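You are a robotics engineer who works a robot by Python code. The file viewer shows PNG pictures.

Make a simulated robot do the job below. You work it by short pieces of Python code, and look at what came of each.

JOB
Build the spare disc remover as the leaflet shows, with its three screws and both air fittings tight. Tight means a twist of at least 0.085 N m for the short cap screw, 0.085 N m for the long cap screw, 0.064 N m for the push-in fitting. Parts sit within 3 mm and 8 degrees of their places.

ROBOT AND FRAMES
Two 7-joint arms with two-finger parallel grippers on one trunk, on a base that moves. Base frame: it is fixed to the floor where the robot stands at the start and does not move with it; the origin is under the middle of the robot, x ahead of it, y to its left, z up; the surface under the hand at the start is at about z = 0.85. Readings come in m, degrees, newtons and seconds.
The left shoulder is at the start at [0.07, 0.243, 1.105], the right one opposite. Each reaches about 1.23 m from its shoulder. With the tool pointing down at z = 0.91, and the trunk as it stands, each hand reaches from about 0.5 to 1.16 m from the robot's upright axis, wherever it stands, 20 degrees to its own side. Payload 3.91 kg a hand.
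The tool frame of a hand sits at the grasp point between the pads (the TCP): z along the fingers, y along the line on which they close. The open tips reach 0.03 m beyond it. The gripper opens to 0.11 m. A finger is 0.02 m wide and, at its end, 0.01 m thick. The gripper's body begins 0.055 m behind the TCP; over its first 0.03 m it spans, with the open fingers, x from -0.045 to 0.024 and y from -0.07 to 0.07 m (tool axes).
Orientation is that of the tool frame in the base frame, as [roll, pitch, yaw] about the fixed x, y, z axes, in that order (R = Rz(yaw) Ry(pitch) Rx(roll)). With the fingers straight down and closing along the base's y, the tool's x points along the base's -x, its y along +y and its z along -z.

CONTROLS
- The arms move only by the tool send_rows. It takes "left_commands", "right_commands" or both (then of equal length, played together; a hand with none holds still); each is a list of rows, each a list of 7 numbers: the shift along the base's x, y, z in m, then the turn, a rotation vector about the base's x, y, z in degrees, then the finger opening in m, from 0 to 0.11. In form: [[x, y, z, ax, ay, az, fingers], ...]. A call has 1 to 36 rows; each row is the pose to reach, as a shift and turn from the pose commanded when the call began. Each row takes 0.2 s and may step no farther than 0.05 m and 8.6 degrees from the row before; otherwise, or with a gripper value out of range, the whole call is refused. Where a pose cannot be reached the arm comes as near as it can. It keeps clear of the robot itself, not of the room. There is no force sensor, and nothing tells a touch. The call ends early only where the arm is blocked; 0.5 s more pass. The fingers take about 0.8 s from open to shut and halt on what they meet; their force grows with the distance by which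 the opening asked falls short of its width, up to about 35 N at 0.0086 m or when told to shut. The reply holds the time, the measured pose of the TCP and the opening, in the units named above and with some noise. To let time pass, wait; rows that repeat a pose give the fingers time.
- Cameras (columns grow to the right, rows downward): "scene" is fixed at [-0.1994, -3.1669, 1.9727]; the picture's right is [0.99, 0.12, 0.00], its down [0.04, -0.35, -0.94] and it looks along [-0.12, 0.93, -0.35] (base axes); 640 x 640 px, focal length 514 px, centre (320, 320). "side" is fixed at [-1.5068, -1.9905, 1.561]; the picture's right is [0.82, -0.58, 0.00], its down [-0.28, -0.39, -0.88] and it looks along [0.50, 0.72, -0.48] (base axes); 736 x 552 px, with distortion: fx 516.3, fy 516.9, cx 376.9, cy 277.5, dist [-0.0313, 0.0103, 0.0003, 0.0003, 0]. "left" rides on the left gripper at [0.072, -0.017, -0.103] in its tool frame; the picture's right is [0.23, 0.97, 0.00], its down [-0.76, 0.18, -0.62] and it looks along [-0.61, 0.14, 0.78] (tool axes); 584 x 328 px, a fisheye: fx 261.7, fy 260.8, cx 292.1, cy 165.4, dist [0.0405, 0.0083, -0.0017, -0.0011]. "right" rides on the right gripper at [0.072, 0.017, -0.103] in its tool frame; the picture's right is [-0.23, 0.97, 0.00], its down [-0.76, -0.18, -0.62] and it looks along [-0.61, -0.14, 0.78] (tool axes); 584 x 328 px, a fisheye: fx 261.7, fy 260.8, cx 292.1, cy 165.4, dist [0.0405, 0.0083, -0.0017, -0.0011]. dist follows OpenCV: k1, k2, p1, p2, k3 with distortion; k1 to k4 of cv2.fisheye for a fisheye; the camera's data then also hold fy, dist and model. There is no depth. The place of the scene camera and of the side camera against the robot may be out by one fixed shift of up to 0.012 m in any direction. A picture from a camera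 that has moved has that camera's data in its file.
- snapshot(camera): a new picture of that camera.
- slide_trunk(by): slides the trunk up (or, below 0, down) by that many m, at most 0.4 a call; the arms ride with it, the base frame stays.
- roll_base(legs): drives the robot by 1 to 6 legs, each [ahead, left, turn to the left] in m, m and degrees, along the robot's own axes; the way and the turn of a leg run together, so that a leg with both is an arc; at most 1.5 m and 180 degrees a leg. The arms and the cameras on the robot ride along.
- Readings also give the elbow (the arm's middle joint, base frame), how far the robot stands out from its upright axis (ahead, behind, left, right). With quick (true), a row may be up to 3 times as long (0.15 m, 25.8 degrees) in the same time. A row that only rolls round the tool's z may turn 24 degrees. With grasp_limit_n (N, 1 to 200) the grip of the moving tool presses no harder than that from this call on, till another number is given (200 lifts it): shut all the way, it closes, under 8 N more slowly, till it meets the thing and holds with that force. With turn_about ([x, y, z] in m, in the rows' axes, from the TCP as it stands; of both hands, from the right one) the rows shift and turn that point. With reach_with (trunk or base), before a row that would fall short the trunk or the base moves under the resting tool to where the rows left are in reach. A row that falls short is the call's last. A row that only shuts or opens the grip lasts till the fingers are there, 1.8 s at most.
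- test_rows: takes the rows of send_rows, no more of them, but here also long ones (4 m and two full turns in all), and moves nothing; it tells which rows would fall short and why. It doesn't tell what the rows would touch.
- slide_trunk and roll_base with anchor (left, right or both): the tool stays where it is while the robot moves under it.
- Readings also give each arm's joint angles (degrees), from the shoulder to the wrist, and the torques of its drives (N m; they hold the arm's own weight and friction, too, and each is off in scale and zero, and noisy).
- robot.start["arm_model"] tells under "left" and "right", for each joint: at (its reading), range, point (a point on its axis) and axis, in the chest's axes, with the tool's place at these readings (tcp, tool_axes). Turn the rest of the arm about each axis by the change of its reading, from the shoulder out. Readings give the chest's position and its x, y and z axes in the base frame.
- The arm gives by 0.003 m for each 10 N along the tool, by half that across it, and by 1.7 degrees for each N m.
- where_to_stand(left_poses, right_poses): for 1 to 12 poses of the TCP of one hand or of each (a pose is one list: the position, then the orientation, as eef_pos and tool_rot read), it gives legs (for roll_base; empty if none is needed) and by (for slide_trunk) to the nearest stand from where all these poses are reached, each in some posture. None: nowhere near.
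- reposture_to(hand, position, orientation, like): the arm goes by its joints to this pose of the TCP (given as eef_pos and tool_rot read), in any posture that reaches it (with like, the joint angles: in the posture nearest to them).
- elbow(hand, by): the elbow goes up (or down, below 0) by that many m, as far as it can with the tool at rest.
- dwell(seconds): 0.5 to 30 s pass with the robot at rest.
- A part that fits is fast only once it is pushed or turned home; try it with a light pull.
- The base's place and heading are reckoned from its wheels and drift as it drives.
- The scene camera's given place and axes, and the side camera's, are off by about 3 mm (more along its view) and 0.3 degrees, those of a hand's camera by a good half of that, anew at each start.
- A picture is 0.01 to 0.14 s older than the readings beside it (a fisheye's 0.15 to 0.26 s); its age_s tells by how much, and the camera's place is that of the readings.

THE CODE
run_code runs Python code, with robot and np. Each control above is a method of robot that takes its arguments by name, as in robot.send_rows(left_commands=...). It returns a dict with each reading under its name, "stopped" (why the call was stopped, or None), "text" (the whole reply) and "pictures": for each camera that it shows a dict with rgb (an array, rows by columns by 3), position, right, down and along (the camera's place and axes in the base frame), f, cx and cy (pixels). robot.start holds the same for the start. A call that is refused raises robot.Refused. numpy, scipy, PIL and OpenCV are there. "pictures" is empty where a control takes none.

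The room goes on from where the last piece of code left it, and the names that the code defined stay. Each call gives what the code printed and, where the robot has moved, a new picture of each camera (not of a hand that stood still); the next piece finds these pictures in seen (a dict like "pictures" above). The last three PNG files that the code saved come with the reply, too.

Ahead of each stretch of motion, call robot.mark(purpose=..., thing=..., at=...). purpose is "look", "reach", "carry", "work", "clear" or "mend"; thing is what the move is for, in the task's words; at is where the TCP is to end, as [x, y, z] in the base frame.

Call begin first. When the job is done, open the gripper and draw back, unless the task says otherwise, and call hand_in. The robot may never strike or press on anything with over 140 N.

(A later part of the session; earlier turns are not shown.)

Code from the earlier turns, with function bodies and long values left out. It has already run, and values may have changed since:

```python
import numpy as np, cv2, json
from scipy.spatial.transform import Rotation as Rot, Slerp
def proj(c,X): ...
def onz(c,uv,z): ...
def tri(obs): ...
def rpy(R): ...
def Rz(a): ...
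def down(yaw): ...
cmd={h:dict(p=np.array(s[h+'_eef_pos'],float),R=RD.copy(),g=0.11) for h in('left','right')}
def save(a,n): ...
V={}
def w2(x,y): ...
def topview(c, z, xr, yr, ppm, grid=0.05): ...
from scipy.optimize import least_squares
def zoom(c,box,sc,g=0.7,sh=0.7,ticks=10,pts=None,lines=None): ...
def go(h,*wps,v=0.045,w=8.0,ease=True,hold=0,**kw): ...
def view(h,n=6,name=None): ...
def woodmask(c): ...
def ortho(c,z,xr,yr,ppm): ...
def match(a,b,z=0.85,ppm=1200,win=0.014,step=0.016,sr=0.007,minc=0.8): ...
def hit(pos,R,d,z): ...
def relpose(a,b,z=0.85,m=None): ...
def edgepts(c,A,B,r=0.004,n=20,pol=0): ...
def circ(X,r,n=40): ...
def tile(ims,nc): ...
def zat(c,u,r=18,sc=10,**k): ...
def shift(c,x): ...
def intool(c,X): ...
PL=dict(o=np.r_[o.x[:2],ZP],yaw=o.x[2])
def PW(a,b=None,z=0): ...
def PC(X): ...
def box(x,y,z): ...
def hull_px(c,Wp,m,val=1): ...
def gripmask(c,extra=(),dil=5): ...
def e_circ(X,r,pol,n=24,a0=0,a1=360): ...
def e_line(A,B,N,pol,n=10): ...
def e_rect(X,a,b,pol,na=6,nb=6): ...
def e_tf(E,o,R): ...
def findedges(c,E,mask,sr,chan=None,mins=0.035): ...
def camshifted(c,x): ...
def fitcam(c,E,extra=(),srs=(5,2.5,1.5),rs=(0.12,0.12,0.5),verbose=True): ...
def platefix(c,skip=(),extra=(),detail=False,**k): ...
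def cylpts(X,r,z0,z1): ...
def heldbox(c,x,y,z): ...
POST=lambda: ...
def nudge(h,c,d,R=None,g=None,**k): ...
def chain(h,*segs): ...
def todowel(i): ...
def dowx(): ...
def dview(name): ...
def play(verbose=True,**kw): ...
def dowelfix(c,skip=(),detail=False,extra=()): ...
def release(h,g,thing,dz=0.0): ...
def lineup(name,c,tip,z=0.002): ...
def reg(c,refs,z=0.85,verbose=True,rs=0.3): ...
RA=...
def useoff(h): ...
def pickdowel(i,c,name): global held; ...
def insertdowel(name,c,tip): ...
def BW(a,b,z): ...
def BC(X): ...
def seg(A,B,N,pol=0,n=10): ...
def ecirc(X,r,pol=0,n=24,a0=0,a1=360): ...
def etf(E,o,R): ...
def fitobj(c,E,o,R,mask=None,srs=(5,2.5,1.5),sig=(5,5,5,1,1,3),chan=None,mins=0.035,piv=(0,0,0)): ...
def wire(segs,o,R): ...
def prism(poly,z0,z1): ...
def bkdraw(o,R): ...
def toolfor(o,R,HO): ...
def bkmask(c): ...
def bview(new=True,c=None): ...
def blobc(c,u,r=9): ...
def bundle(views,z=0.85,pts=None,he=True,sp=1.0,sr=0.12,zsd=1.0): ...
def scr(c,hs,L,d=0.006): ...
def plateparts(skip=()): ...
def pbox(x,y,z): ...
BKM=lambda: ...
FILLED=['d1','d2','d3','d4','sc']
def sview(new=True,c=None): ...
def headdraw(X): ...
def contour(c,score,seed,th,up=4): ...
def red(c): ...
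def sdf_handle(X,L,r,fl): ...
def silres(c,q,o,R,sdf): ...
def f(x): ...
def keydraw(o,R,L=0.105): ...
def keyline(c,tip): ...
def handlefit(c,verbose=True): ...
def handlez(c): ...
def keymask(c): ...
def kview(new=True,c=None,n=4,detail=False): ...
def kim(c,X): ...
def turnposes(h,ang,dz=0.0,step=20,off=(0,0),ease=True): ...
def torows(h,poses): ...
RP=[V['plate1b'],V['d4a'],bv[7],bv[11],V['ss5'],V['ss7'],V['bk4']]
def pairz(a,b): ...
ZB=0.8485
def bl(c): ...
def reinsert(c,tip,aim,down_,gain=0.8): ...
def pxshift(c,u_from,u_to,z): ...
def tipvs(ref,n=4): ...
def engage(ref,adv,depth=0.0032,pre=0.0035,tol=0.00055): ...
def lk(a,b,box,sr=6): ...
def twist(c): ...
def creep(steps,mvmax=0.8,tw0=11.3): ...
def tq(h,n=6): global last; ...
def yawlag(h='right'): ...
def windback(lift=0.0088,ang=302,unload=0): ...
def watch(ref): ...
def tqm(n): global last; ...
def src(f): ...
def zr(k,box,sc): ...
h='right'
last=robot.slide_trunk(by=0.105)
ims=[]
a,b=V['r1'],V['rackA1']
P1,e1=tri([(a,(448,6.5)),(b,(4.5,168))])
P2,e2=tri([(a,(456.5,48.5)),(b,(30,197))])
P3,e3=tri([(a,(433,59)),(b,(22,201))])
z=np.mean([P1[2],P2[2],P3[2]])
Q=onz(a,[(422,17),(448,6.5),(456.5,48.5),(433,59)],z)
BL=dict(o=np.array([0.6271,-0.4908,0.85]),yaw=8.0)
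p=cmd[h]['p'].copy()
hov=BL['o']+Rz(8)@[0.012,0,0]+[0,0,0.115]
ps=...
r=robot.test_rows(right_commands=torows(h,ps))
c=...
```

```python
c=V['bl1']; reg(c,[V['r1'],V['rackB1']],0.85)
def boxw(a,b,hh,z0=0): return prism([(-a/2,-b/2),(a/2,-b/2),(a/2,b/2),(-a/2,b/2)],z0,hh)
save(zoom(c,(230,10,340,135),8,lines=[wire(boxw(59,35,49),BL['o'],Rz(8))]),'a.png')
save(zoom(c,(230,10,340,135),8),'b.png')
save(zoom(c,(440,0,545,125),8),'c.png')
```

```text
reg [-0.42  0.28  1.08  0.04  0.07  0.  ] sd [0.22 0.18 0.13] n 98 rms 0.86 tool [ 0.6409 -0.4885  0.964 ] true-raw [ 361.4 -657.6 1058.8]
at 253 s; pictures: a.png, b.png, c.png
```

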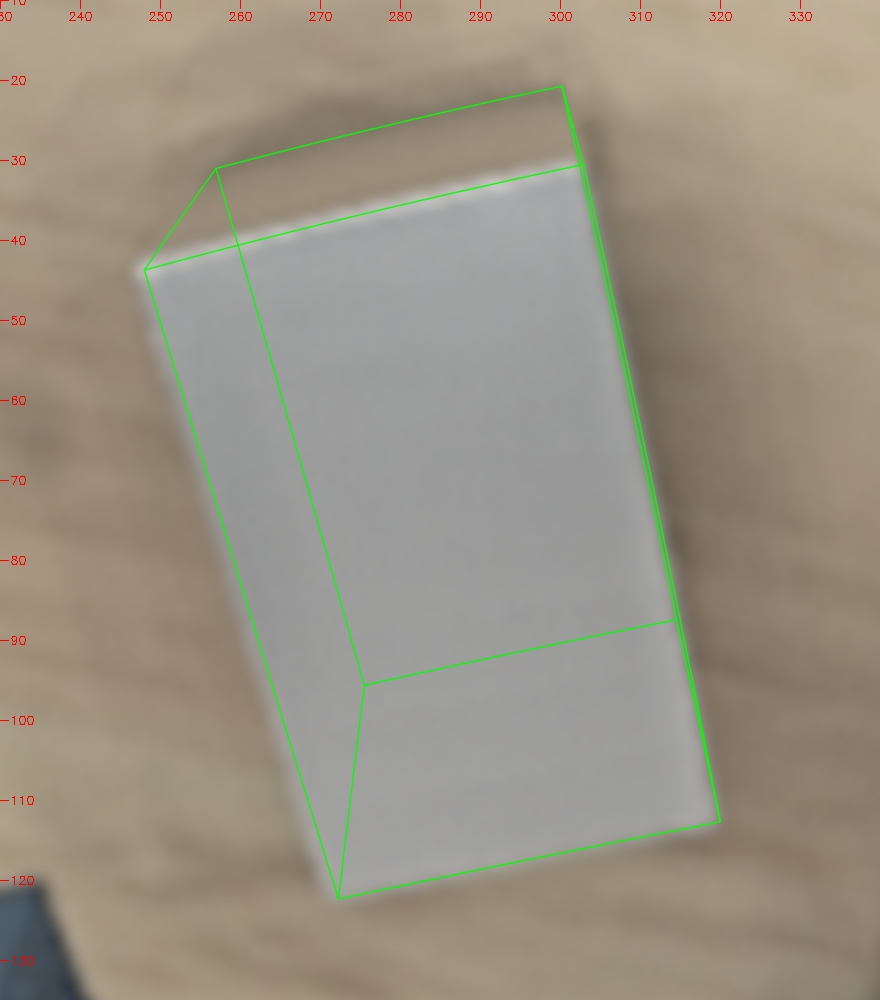

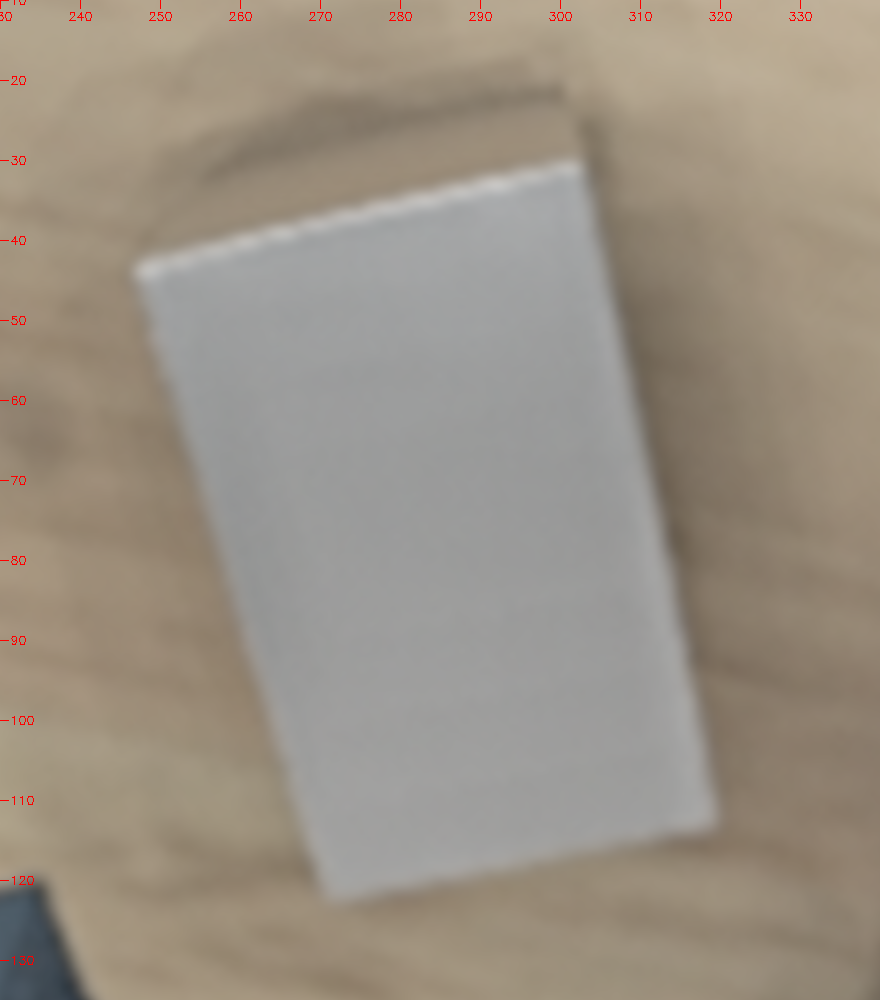

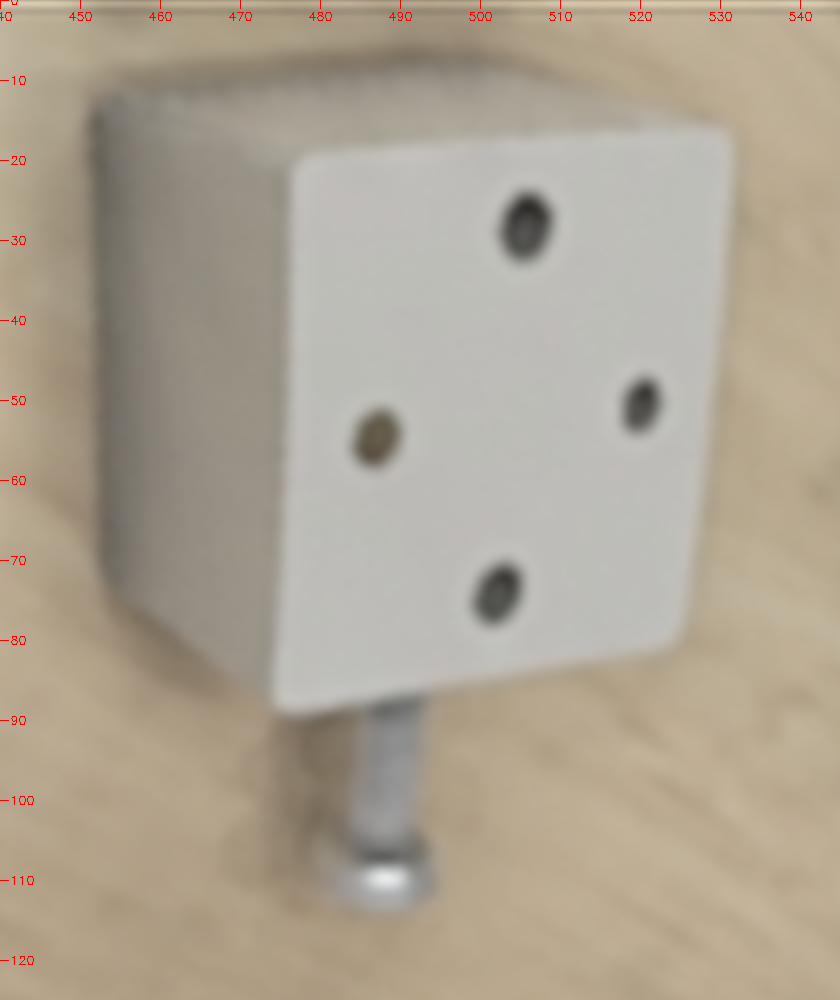

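```python
def mfit(views,model,x0,sig,srs=(4,2.5,1.5),mins=0.03,verbose=True):
    """views: list of (c,mask,chan); model(x,c)-> world edge array"""
    x=np.array(x0,float); x0=x.copy(); sig=np.array(sig,float)
    for sr in srs:
        D=[]
        for c,mask,chan in views:
            u,n,ok,st=findedges(c,model(x,c),gripmask(c) if mask is None else mask,sr,chan,mins); D.append((c,u,n,ok)); c['ep']=u[ok]
        def f(x): return np.concatenate([((proj(c,model(x,c)[ok,:3])-u[ok])*n[ok]).sum(1) for c,u,n,ok in D])/0.35
        def g(x):
            r=f(x); return np.r_[np.sign(r)*np.sqrt(np.log1p(r*r)),(x-x0)/sig]
        s_=least_squares(g,x,x_scale=sig); x=s_.x
    sd=np.sqrt(np.diag(np.linalg.inv(s_.jac.T@s_.jac))); r=f(x)*0.35
    if verbose: print('mfit',np.round(x,2),'\n  sd',np.round(sd,2),'n',[int(d[3].sum()) for d in D],'med',round(float(np.median(np.abs(r))),2),'out',(np.abs(r)>0.8).sum())
    return x
def polytop(poly,z,pol=-1,n=10,skip=()):
    E=[]
    for i,(a,b) in enumerate(zip(poly,poly[1:]+poly[:1])):
        if i in skip: continue
        t=np.array(b,float)-a; N=np.array([t[1],-t[0],0])/np.linalg.norm(t); E.append(seg((*a,z),(*b,z),N,pol,n))
    return np.vstack(E)
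def rectp(a,b): return [(-a/2,-b/2),(a/2,-b/2),(a/2,b/2),(-a/2,b/2)]
BLUE=(-3,0,3)
m=lambda x,c: etf(polytop(rectp(x[4],x[5]),0,-1,14),x[:3]*1e-3,Rz(x[3]))
x=mfit([(V['bl1'],None,BLUE),(V['r1'],None,BLUE)],m,[627.1,-490.8,898.7,8,60,36],[5,5,3,3,3,3])
BL=dict(o=np.array([x[0]*1e-3,x[1]*1e-3,0.85]),yaw=x[3],top=x[2]*1e-3)
print(onz(c,[(258,31.5),(300,22)],0.85),intool(c,BL['o']))
```

```text
mfit [ 627.23 -491.28  898.54    7.72   60.08   36.2 ] 
  sd [0.09 0.05 0.19 0.13 0.11 0.09] n [56, 56] med 0.09 out 0
[[ 0.6008 -0.5114  0.85  ]
 [ 0.5965 -0.4778  0.85  ]] [ 0.0141 -0.0012  0.114 ]
at 253 s; pictures: none, as the robot has not moved
```

```python
def sync(h,c):
    """make the commanded pose agree with the pose seen"""
    cmd[h]['p']=c['p'].copy()
sync(h,c)
Rb=down(BL['yaw']); g=BL['o']+Rz(BL['yaw'])@[0.007,0,0]; g[2]=BL['top']+0.006
ps=chain(h,([(g+[0,0,0.03],Rb,0.056),(g,None,0.052)],dict(v=0.02)))
play(right=ps+[ps[-1]])
c=view('right',4,'bl2'); reg(c,[V['bl1']],0.85); print('off',(c['p']-g)*1e3)
```

```text
right pos [ 0.6328 -0.4903  0.9047] err mm [-1.4  0.   0.2] rot err [ 0.1  0.2 -0.1] open 0.0524 q [69.9, 78.6, -74.7, 116.7, 84.3, -87.6, 30.1] t 254.7
cam-tool [ 0.6341 -0.4907  0.9054] vs reading mm [ 1.3 -0.4  0.7] vs cmd [-0.1 -0.4  0.9] rot [ 0.04  0.07 -0.09]
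reg [-0.52 -0.32  2.43 -0.07  0.11  0.06] sd [0.17 0.17 0.1 ] n 68 rms 0.83 tool [ 0.6334 -0.4911  0.9077] true-raw [ 360.6 -658.4 1062. ]
off [-0.771  -0.7415  3.1706]
at 255 s; pictures: scene, right, side
```

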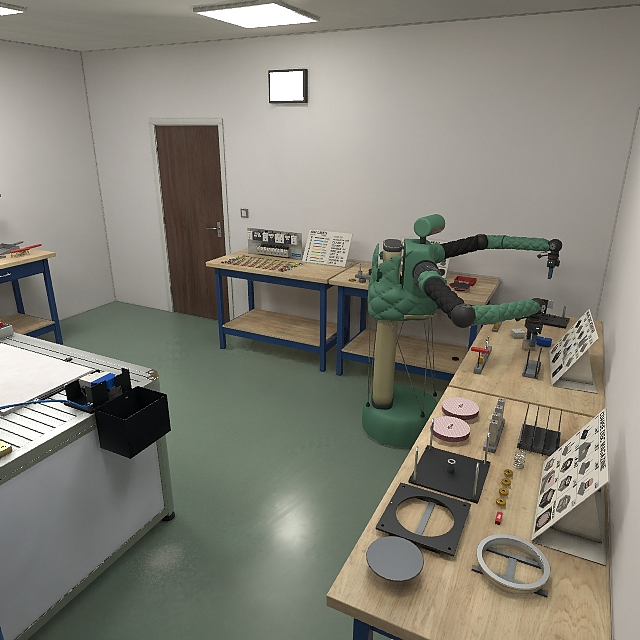

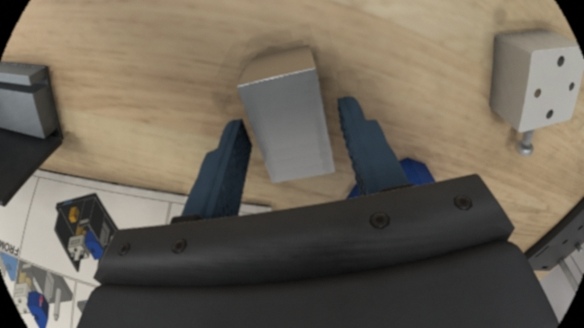

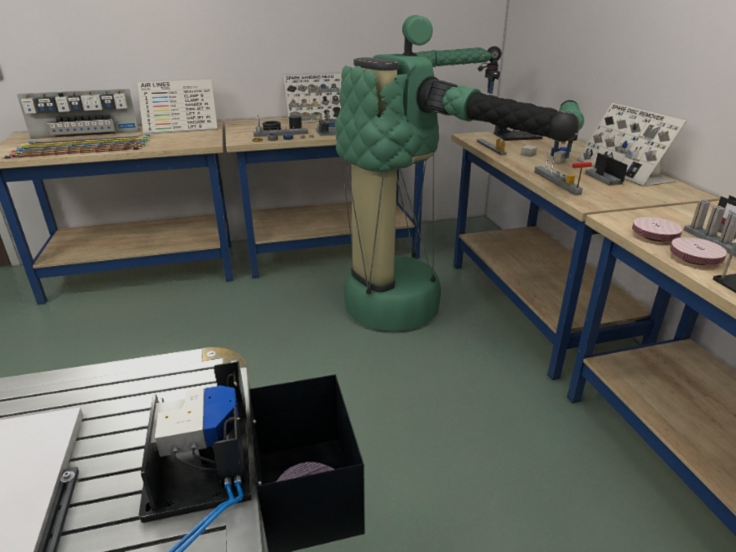

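```python
go(h,(None,None,0.02),hold=1,grasp_limit_n=200)
c=view('right',6,'bl3'); reg(c,[V['bl1'],V['bl2']],0.85)
EBL=polytop(rectp(60.1,36.2),0,-1,14)
o,R_=fitobj(c,EBL,np.array([*BL['o'][:2],BL['top']]),Rz(BL['yaw']),chan=BLUE,sig=(3,3,1,.3,.3,2))
print(o,rpy(R_)); HO=(intool(c,o),c['M'].T@R_); print(HO[0]*1e3,rpy(HO[1]))
save(zoom(c,(215,30,365,200),6,lines=[wire(boxw(60.1,36.2,0,-49),o,R_)]),'a.png')
```

```text
right pos [ 0.6331 -0.4902  0.905 ] err mm [-1.1  0.1  0.5] rot err [ 0.1  0.3 -0. ] open 0.0356 q [70.0, 78.6, -74.7, 116.7, 84.3, -87.6, 30.0] t 255.7
cam-tool [ 0.6345 -0.4905  0.9055] vs reading mm [ 1.4 -0.3  0.5] vs cmd [ 0.4 -0.1  1. ] rot [ 0.04  0.11 -0.06]
reg [-0.6  -0.48  0.53 -0.    0.17  0.04] sd [0.06 0.06 0.03] n 163 rms 1.35 tool [ 0.6336 -0.4909  0.9059] true-raw [ 360.9 -658.2 1060.2]
obj [-0.28 -0.49 -0.25  0.1  -0.1  -0.2 ] sd [0.12 0.1  0.25 0.26 0.22 0.19] n 35 / 56 med 0.1 out 0
[ 0.627  -0.4918  0.8983] [ 0.1025 -0.1001  7.5167]
[ 6.6317 -0.0056  7.6103] [-179.9763    0.374  -179.822 ]
at 256 s; pictures: scene, right, side, a.png
```

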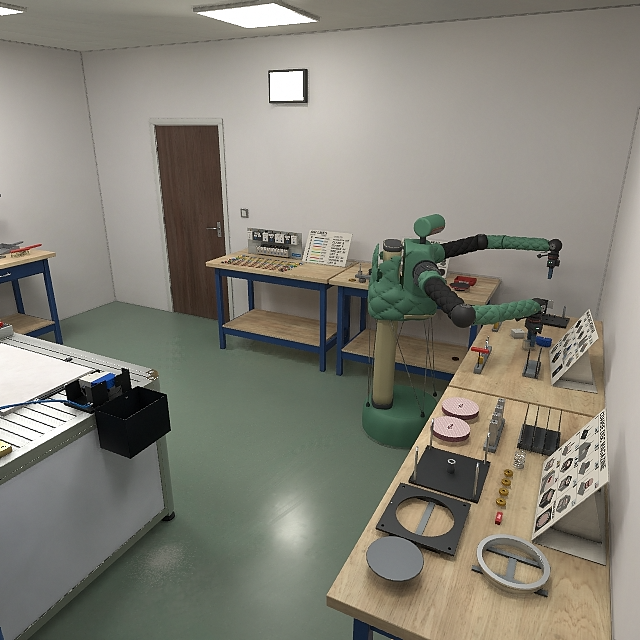

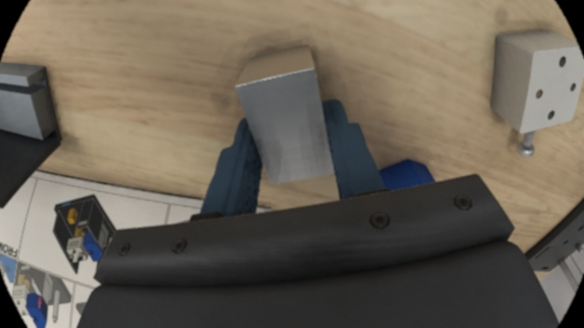

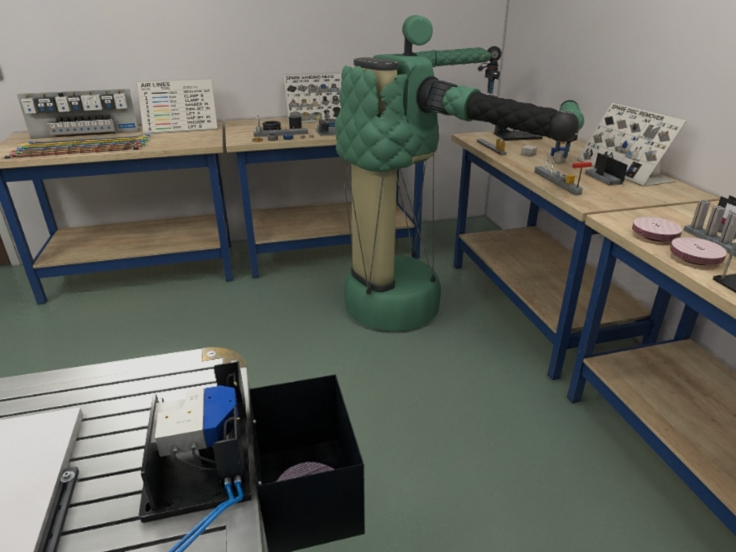

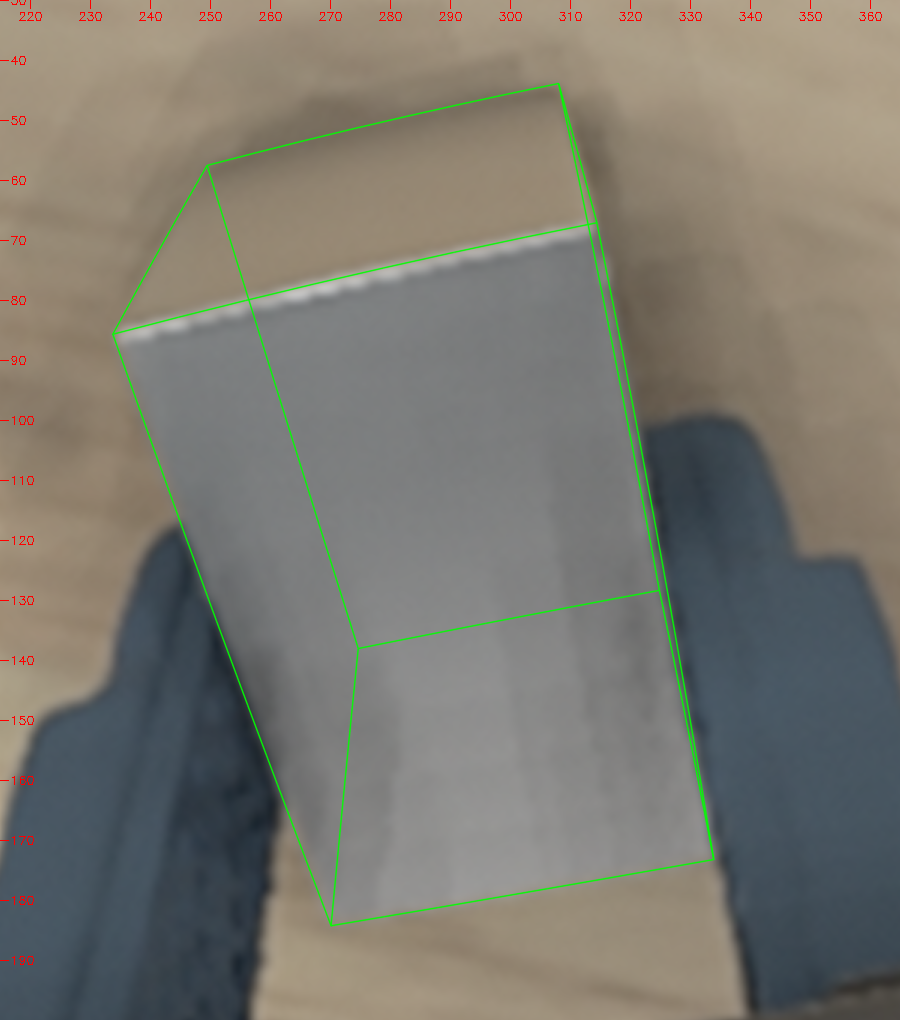

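```python
HB=49.0
useoff(h); p=cmd[h]['p'].copy(); Rp=Rz(PL['yaw'])
tp,tR=toolfor(PW(109.5,-14,HB+18+9),Rp,HO); print(PC(tp),rpy(tR))
robot.mark(purpose='carry',thing='grey block',at=list(map(float,toolfor(PW(108,-12,HB),Rp,HO)[0])))
ps=chain(h,([(p+[0,0,0.03],None,None)],dict(v=0.015,ease=False)),([(p+[0.01,0.02,0.085],None,None),(PW(116,-110,135),tR,None),(tp+Rp@[0,-0.012,0.025],None,None)],dict(v=0.04)),([(tp,None,None)],dict(v=0.014,ease=False)))
r=robot.test_rows(right_commands=torows(h,ps)); print(r['text'][:300], len(ps))
def blockview(name=None):
    global HO
    c=view(h,6,name)
    o,R_=c['p']+c['M']@HO[0],c['M']@HO[1]
    platefix(c,skip=FILLED,extra=BKM()+[POST()]+dowx()+[o+box((-.031,.031),(-.019,.019),(-.05,.001))@R_.T],detail=True)
    o,R_=c['p']+c['M']@HO[0],c['M']@HO[1]
    o,R_=fitobj(c,polytop(rectp(60.1,36.2),0,0,14),o,R_,sig=(1,.3,1,.3,.7,.3),srs=(3,2,1.5))
    b=o+R_@[0,0,-HB*1e-3]; print('block bottom centre',np.round(PC(b),2),'rot',np.round(rpy(Rp.T@R_),2))
    return c,o,R_
if 'every row' in r['text']:
    play(right=ps+[ps[-1]]*2)
    TOPS=[]
    c,o,R_=blockview('bl4')
    save(zoom(c,(100,0,480,220),3,lines=[wire(boxw(60.1,36.2,0,-49),o,R_)],pts=np.vstack(list(plateparts().values()))[:,:3]),'a.png')
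```

```text
[116.1812 -13.9707  83.5668] [-179.9775   -0.3741  155.3779]
every row is in reach 21
right pos [0.9008 0.009  0.9487] err mm [ 1.9 -1.7  1.1] rot err [-0.2 -0.2 -0.1] open 0.0356 q [80.5, 19.4, -77.0, 78.0, 78.7, -97.4, 81.5] t 261.3
cam-tool [0.9004 0.0101 0.9475] vs reading mm [-0.4  1.1 -1.2] vs cmd [ 1.5 -0.6 -0.1] rot [-0.25 -0.15 -0.12]
fit [-0.89  0.3  -0.2   0.11 -0.31  0.5 ] sd [1.08 0.65 0.66 0.22 0.24 0.15] n 124 med 0.23 out 1
  s1 24 0.26 0.18;  s2 24 0.32 0.11;  slotA 24 0.23 0.32;  slotB 24 0.18 0.11;  L 2 -0.65 0.52;  R 26 -0.22 0.11;
tool in plate mm [117.41 -12.99  83.52] tilt [ 0.04 -0.1   0.55]
obj [-0.3   0.01  0.47  0.11  0.27 -0.07] sd [0.13 0.09 0.27 0.26 0.26 0.15] n 35 / 56 med 0.06 out 0
block bottom centre [110.66 -12.89  27.36] rot [ 0.18 -0.21  0.3 ]
at 261 s; pictures: scene, right, side, a.png
```

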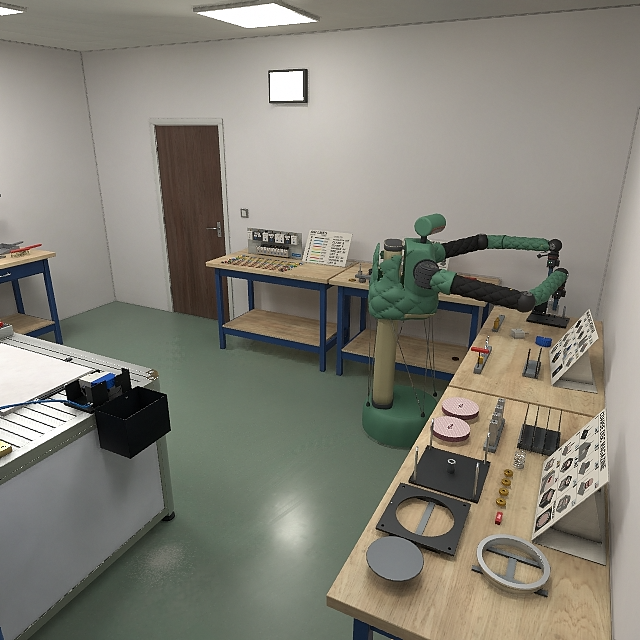

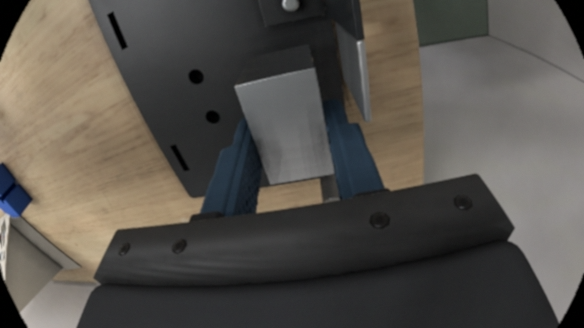

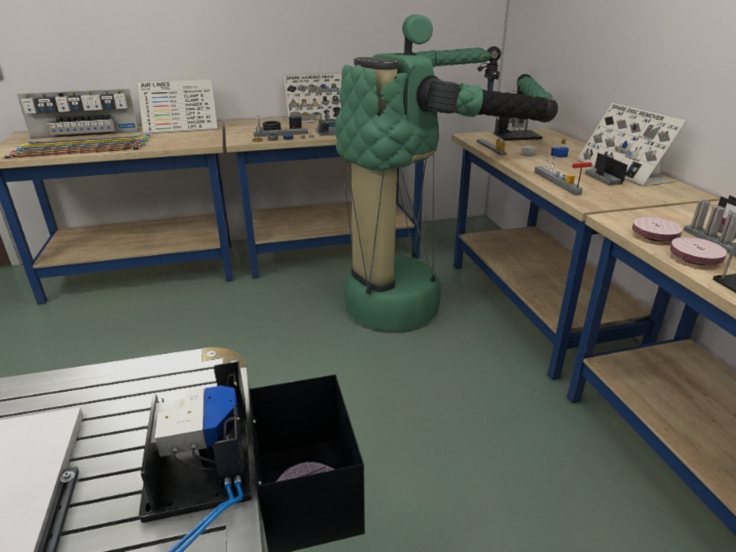

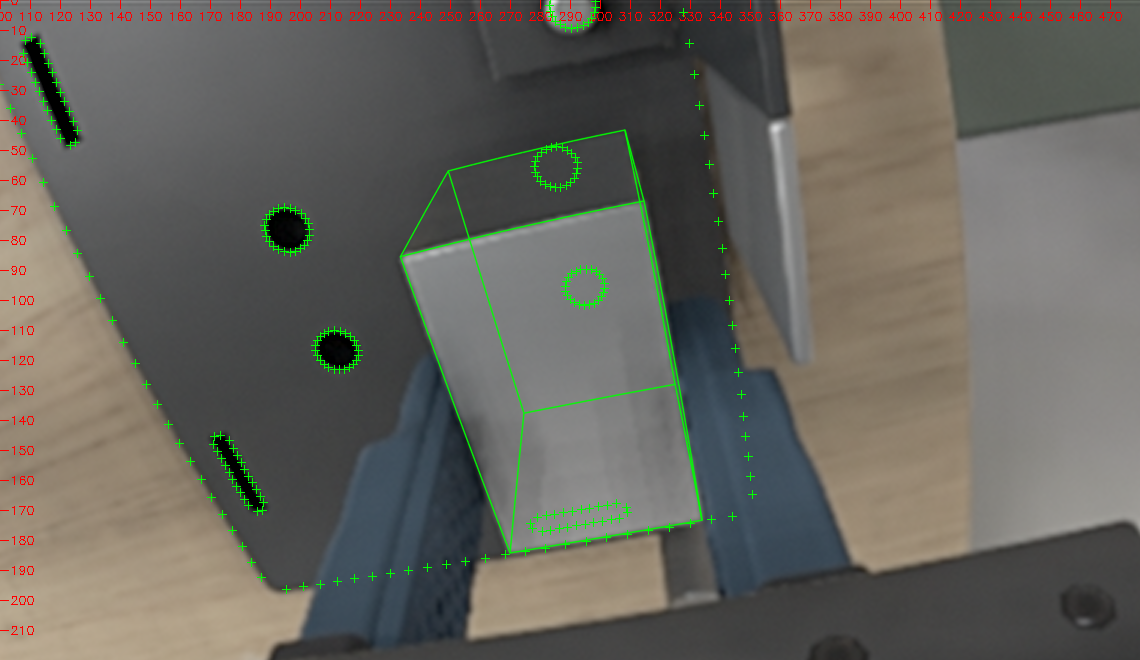

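```python
import copy
def cp(c): 
    d=dict(c); return d
for ref in RP:
    d=cp(c); x=reg(d,[ref],ZB,verbose=False)
    if x is not None: print(ref['name'],ref['h'],np.round(rpy(ref['M'])[2]),np.round(PC(d['p']+d['M']@(intool(c,o+R_@[0,0,-HB*1e-3]))),2),np.round(x,2))
cl=view('left',8,'bl4L')
save(zat(cl,PW(108,-12,25),45,9,lines=[wire(boxw(60.1,36.2,0,-49),o,R_),[circ(PW(n,z),.005) for n in('d3','d4') for z in(0,18)]]),'a.png')
save(zat(cl,PW(108,-12,25),45,9,g=0.5),'b.png')
```

```text
plate1b left 155.0 [111.4  -13.06  26.74] [ 1.75 -0.21 -0.31 -0.05  0.39 -0.12]
d4a left 155.0 [111.29 -13.4   26.61] [ 1.51 -0.89 -0.32  0.11  0.39 -0.13]
None left 155.0 [111.03 -12.96  27.76] [ 1.   -1.05  0.84  0.33  0.23 -0.06]
None left 155.0 [111.13 -13.    27.13] [ 1.41 -0.43  0.15  0.08  0.35 -0.09]
no match
no match
bk4 left 155.0 [111.37 -12.54  28.07] [ 1.77 -0.49  1.17  0.28  0.28 -0.3 ]
cam-tool [0.9308 0.2877 1.07  ] vs reading mm [0.7 0.1 0.2] vs cmd [-0.6  1.2  2. ] rot [-0.07 -0.2  -0.03]
at 261 s; pictures: a.png, b.png
```

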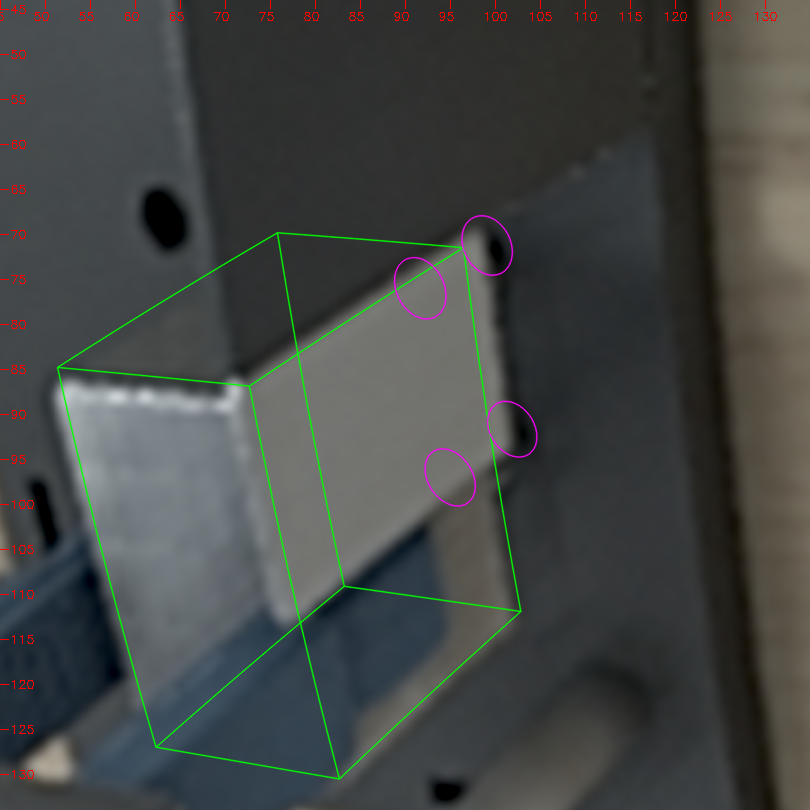

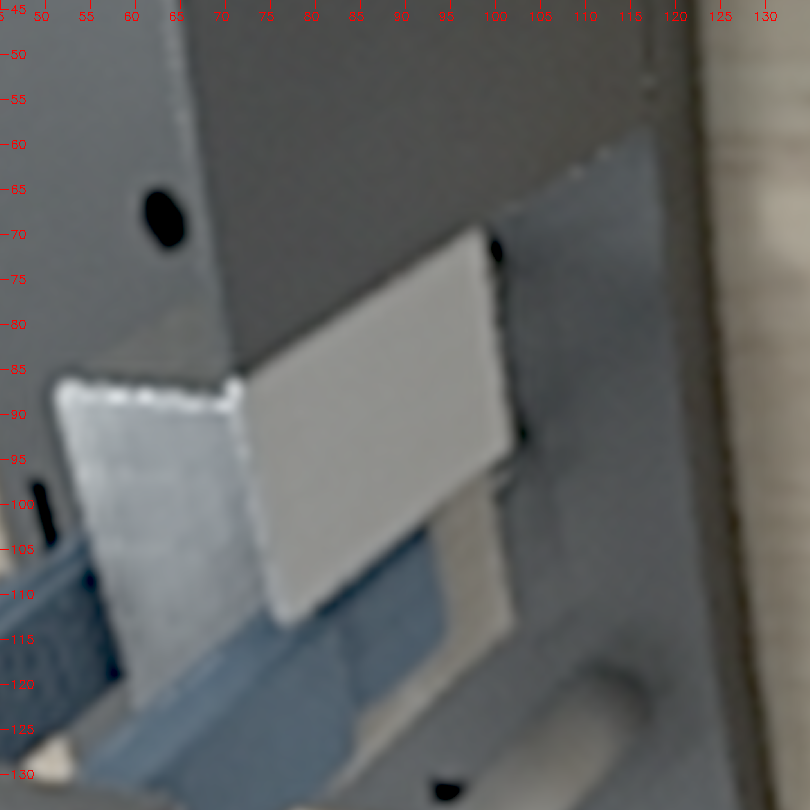

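```python
def bloc(name=None):
    c,o,R_=blockview(name); b=intool(c,o+R_@[0,0,-HB*1e-3]); d=cp(c); reg(d,RP[:4],ZB,verbose=False)
    a1=PC(c['p']+c['M']@b); a2=PC(d['p']+d['M']@b); print('edges',np.round(a1,2),'grain',np.round(a2,2)); return c,(a1+a2)/2,np.array(rpy(Rp.T@R_))
def pmove(h,d,rot=(0,0,0),piv=None,v=0.003,hold=2,**k):
    """shift by d (plate mm) and turn by rot (plate axes, deg) about piv (tool axes, m)"""
    Rp=Rz(PL['yaw']); Q=Rot.from_rotvec(Rp@np.radians(rot)).as_matrix(); c0=cmd[h]; pv=np.zeros(3) if piv is None else c0['R']@np.array(piv)
    return go(h,(c0['p']+Rp@np.array(d)*1e-3+pv-Q@pv,Q@c0['R'],None),v=v,ease=False,hold=hold,**k)
pmove(h,(-3.0,1.0,-6.8),(-0.18,0.2,-0.3),(0.0066,0,0.056))
c,b,rr=bloc('bl5')
```

```text
right pos [0.8981 0.0119 0.9421] err mm [ 1.2 -1.   1.4] rot err [-0.3  0.1  0.1] open 0.0356 q [81.3, 19.4, -78.2, 78.1, 80.0, -97.0, 81.9] t 262.4
cam-tool [0.898  0.0117 0.9424] vs reading mm [-0.1 -0.2  0.3] vs cmd [ 1.2 -1.2  1.6] rot [-0.27  0.11  0.25]
fit [ 1.56  0.52 -2.4  -0.03  0.39  0.06] sd [1.05 0.46 0.45 0.12 0.22 0.17] n 128 med 0.3 out 1
  s1 24 0.35 0.1;  s2 24 0.35 0.21;  slotA 24 0.26 0.23;  slotB 24 0.15 0.3;  R 25 -0.19 0.16;  F 7 -0.26 0.09;
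tool in plate mm [115.58 -12.58  75.59] tilt [-0.68  0.9   0.19]
obj [-0.32  0.07  0.75 -0.04 -0.16 -0.01] sd [0.13 0.09 0.27 0.26 0.26 0.15] n 35 / 56 med 0.09 out 0
block bottom centre [108.2  -13.22  19.84] rot [-0.7   0.36  0.01]
edges [108.2  -13.22  19.84] grain [108.12 -13.39  20.27]
at 262 s; pictures: scene, right, side
```

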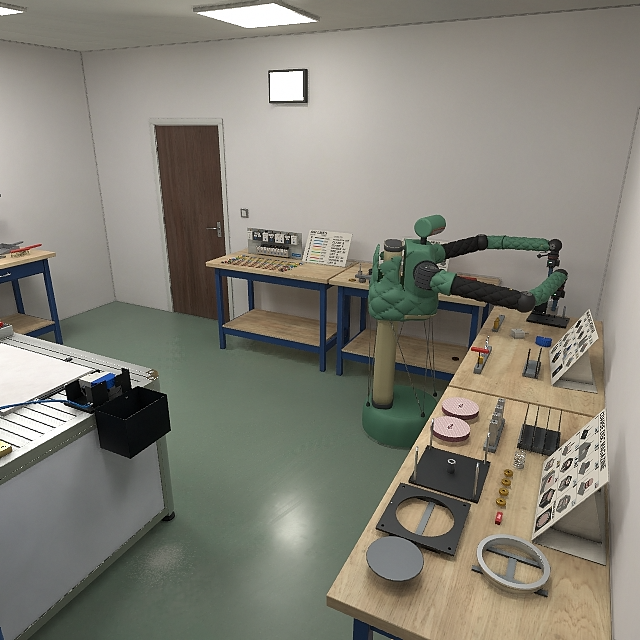

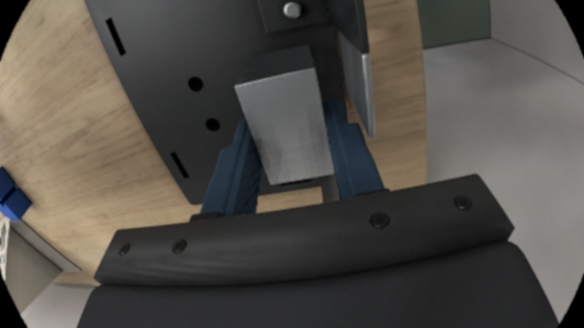

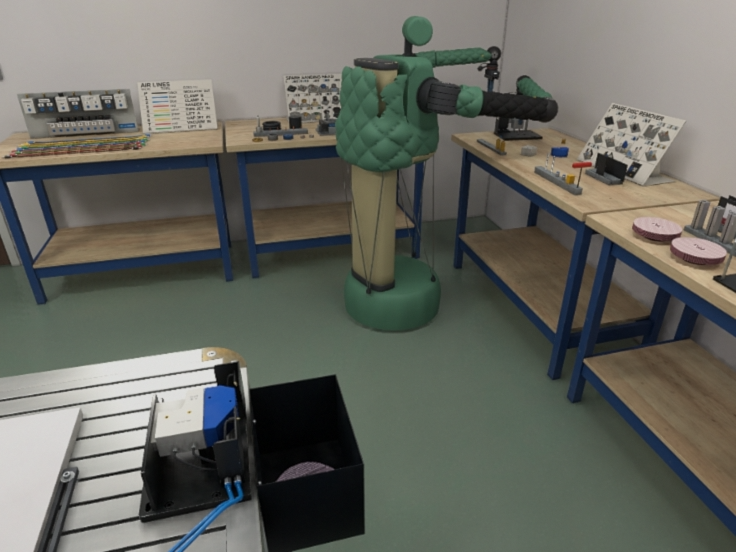

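```python
def pseq(h,steps,hold=2,**k):
    """steps: list of (d plate mm cumulative, speed)"""
    p=cmd[h]['p'].copy(); Rp=Rz(PL['yaw'])
    ps=chain(h,*[([(p+Rp@np.array(d)*1e-3,None,None)],dict(v=v*1e-3,ease=False)) for d,v in steps]); return play(**{h:ps+[ps[-1]]*hold},**k)
pseq(h,[((-0.1,1.2,-0.6),1),((-0.1,1.2,-7),1.8)])
c,b,rr=bloc('bl6'); print(last['right_joint torques'])
```

```text
right pos [0.8989 0.013  0.9352] err mm [ 1.6 -1.1  1.5] rot err [-0.3  0.1  0.1] open 0.0356 q [80.9, 19.2, -78.3, 77.8, 79.7, -96.7, 81.8] t 264.2
cam-tool [0.8994 0.0126 0.934 ] vs reading mm [ 0.5 -0.4 -1.2] vs cmd [ 2.1 -1.5  0.3] rot [-0.31  0.05  0.27]
fit [-1.37  0.37 -0.54  0.1  -0.01  0.3 ] sd [0.46 0.39 0.37 0.13 0.09 0.09] n 144 med 0.21 out 8
  s1 24 0.31 0.17;  s2 24 0.35 0.12;  slotA 24 0.19 0.27;  slotB 24 0.19 0.16;  slotC 13 -0.01 0.27;  L 1 0.13 0.0;  R 27 -0.21 0.1;  F 7 -1.11 0.09;
tool in plate mm [114.44 -11.83  69.44] tilt [-0.41  0.52  0.44]
obj [-0.34  0.07  0.74  0.   -0.01 -0.02] sd [0.13 0.09 0.27 0.26 0.26 0.15] n 35 / 56 med 0.01 out 0
block bottom centre [107.29 -12.2   13.63] rot [-0.38  0.13  0.24]
edges [107.29 -12.2   13.63] grain [107.83 -12.27  12.65]
[61.83, -1.04, 18.52, 4.35, 0.47, -0.18, -0.16]
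at 264 s; pictures: scene, right, side
```

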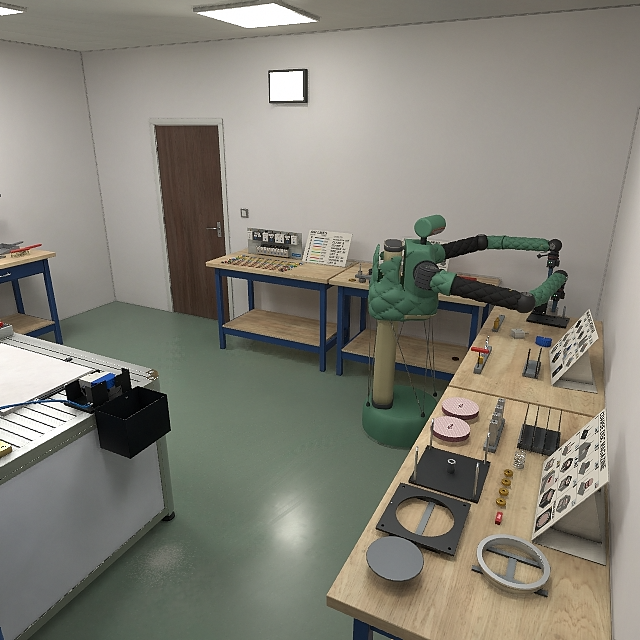

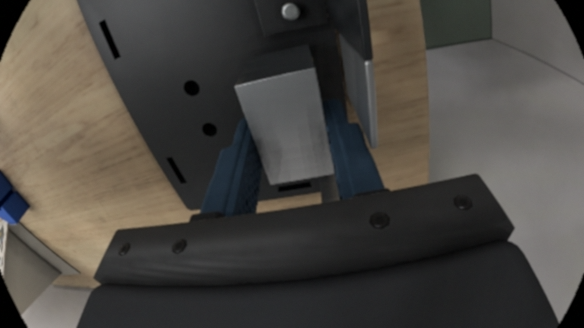

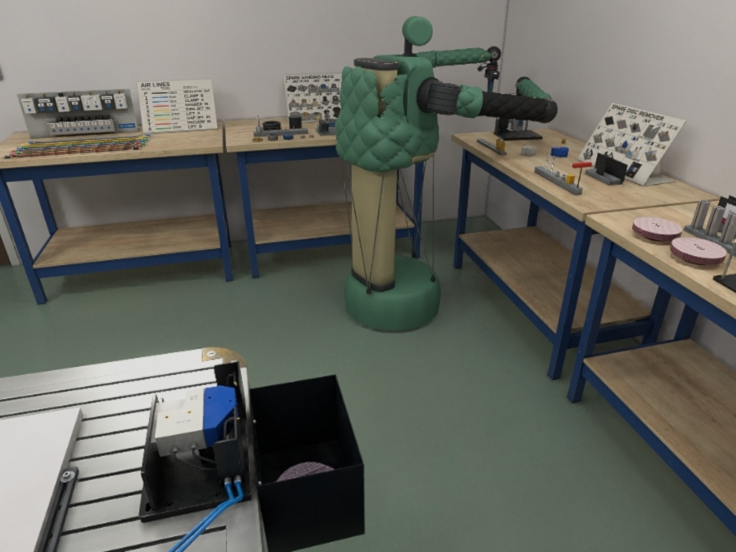

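```python
pseq(h,[((0.2,0.1,-12),4),((0.2,0.1,-18),2)])
c,b,rr=bloc('bl7'); print(last['right_joint torques'])
```

```text
right pos [0.8974 0.0121 0.9204] err mm [-0.1 -2.   4.7] rot err [-0.  -0.3  0.2] open 0.0356 q [79.9, 19.3, -78.4, 78.0, 78.6, -95.5, 81.7] t 266.3
cam-tool [0.8977 0.0131 0.92  ] vs reading mm [ 0.3  1.  -0.4] vs cmd [ 0.2 -1.   4.2] rot [ 0.05 -0.46  0.23]
fit [ 0.1  -0.34  0.09  0.03  0.01  0.22] sd [0.44 0.29 0.24 0.09 0.09 0.09] n 150 med 0.28 out 0
  s1 24 0.31 0.09;  s2 24 0.3 0.1;  slotA 24 0.15 0.29;  slotB 23 0.2 0.16;  slotC 24 0.21 0.17;  L 4 0.04 0.22;  R 27 -0.19 0.11;
tool in plate mm [114.28 -12.33  56.02] tilt [0.06 0.21 0.33]
obj [-0.34  0.08  0.73 -0.01 -0.   -0.01] sd [0.13 0.09 0.27 0.26 0.26 0.15] n 35 / 56 med 0.09 out 0
block bottom centre [107.42 -12.22   0.15] rot [ 0.07 -0.17  0.14]
edges [107.42 -12.22   0.15] grain [107.54 -12.3   -0.66]
[51.2, -0.96, 11.34, 3.02, 1.05, -0.46, -0.11]
at 266 s; pictures: scene, right, side
```

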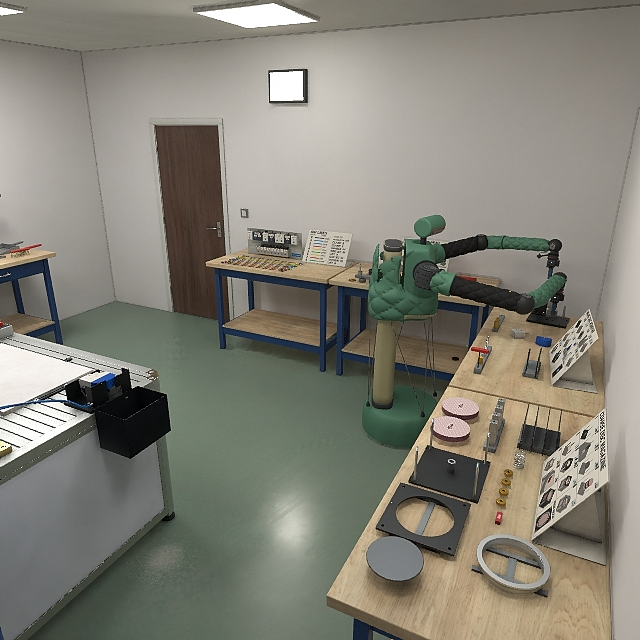

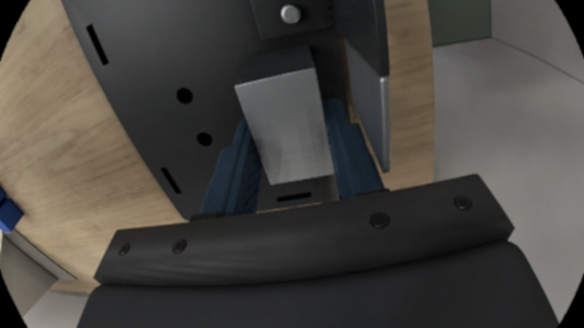

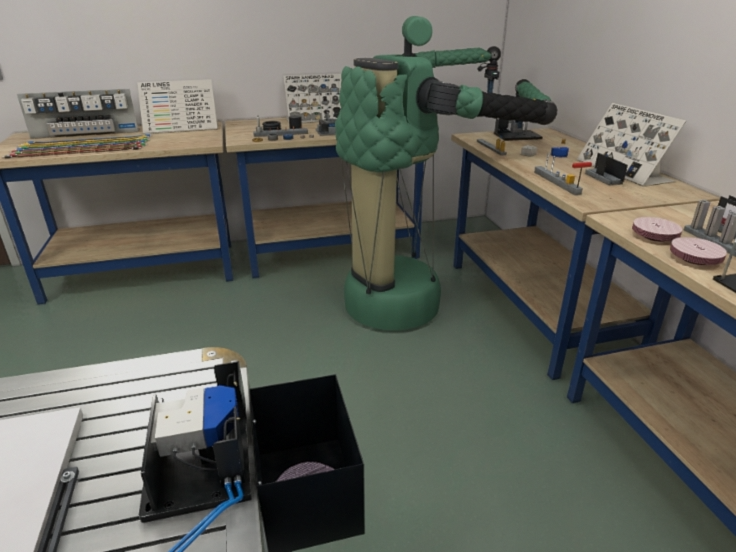

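```python
FILLED=['d1','d2','d3','d4','sc']
BLK=lambda: pbox((77,139),(-31,7),(0,50))
robot.mark(purpose='clear',thing='grey block',at=list(map(float,cmd[h]['p']+[0,0,0.05])))
go(h,(cmd[h]['p']+[0,0,0.003],None,0.046),hold=1,verbose=False)
p=cmd[h]['p'].copy(); SP=[np.array([0.520,-0.190,0.908]),np.array([0.503,-0.237,0.908])]
Rs=down(-22); hov=SP[0]+[0,0,0.055]
robot.mark(purpose='reach',thing='brass spacer',at=list(map(float,SP[0]+[0,0,0.01])))
ps=chain(h,([(p+Rp@[0.002,0,0.036],None,None)],dict(v=0.018,ease=False)),([(p+Rp@[0,-0.04,0.062],None,None),(PW(60,-130,125),Rs,0.04),(hov+[0.03,0.02,0.02],None,0.036),(hov,None,None)],dict(v=0.042)))
r=robot.test_rows(right_commands=torows(h,ps)); print(r['text'][:300], len(ps))
if 'every row' in r['text']:
    play(right=ps+[ps[-1]]*2)
    c=view('right',8,'sp1'); reg(c,RA+[V['rackA1']],0.85)
    save(zoom(c,(150,0,380,150),5,lines=[[circ(s,.011) for s in SP]]),'a.png')
```

```text
every row is in reach 15
right pos [ 0.5222 -0.1897  0.9639] err mm [2.2 0.3 0.9] rot err [-0.1  0.   0.1] open 0.0366 q [74.7, 55.9, -73.6, 138.0, 86.4, -98.8, 102.5] t 271.6
cam-tool [ 0.5208 -0.1886  0.9649] vs reading mm [-1.4  1.1  1. ] vs cmd [0.8 1.4 1.9] rot [-0.09 -0.05  0.01]
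reg [ 2.69 -5.09 -0.46  0.07  0.18  0.55] sd [0.14 0.12 0.08] n 173 rms 8.51 tool [ 0.5236 -0.193   0.9642] true-raw [ 363.1 -661.3 1061. ]
at 272 s; pictures: scene, right, side, a.png
```

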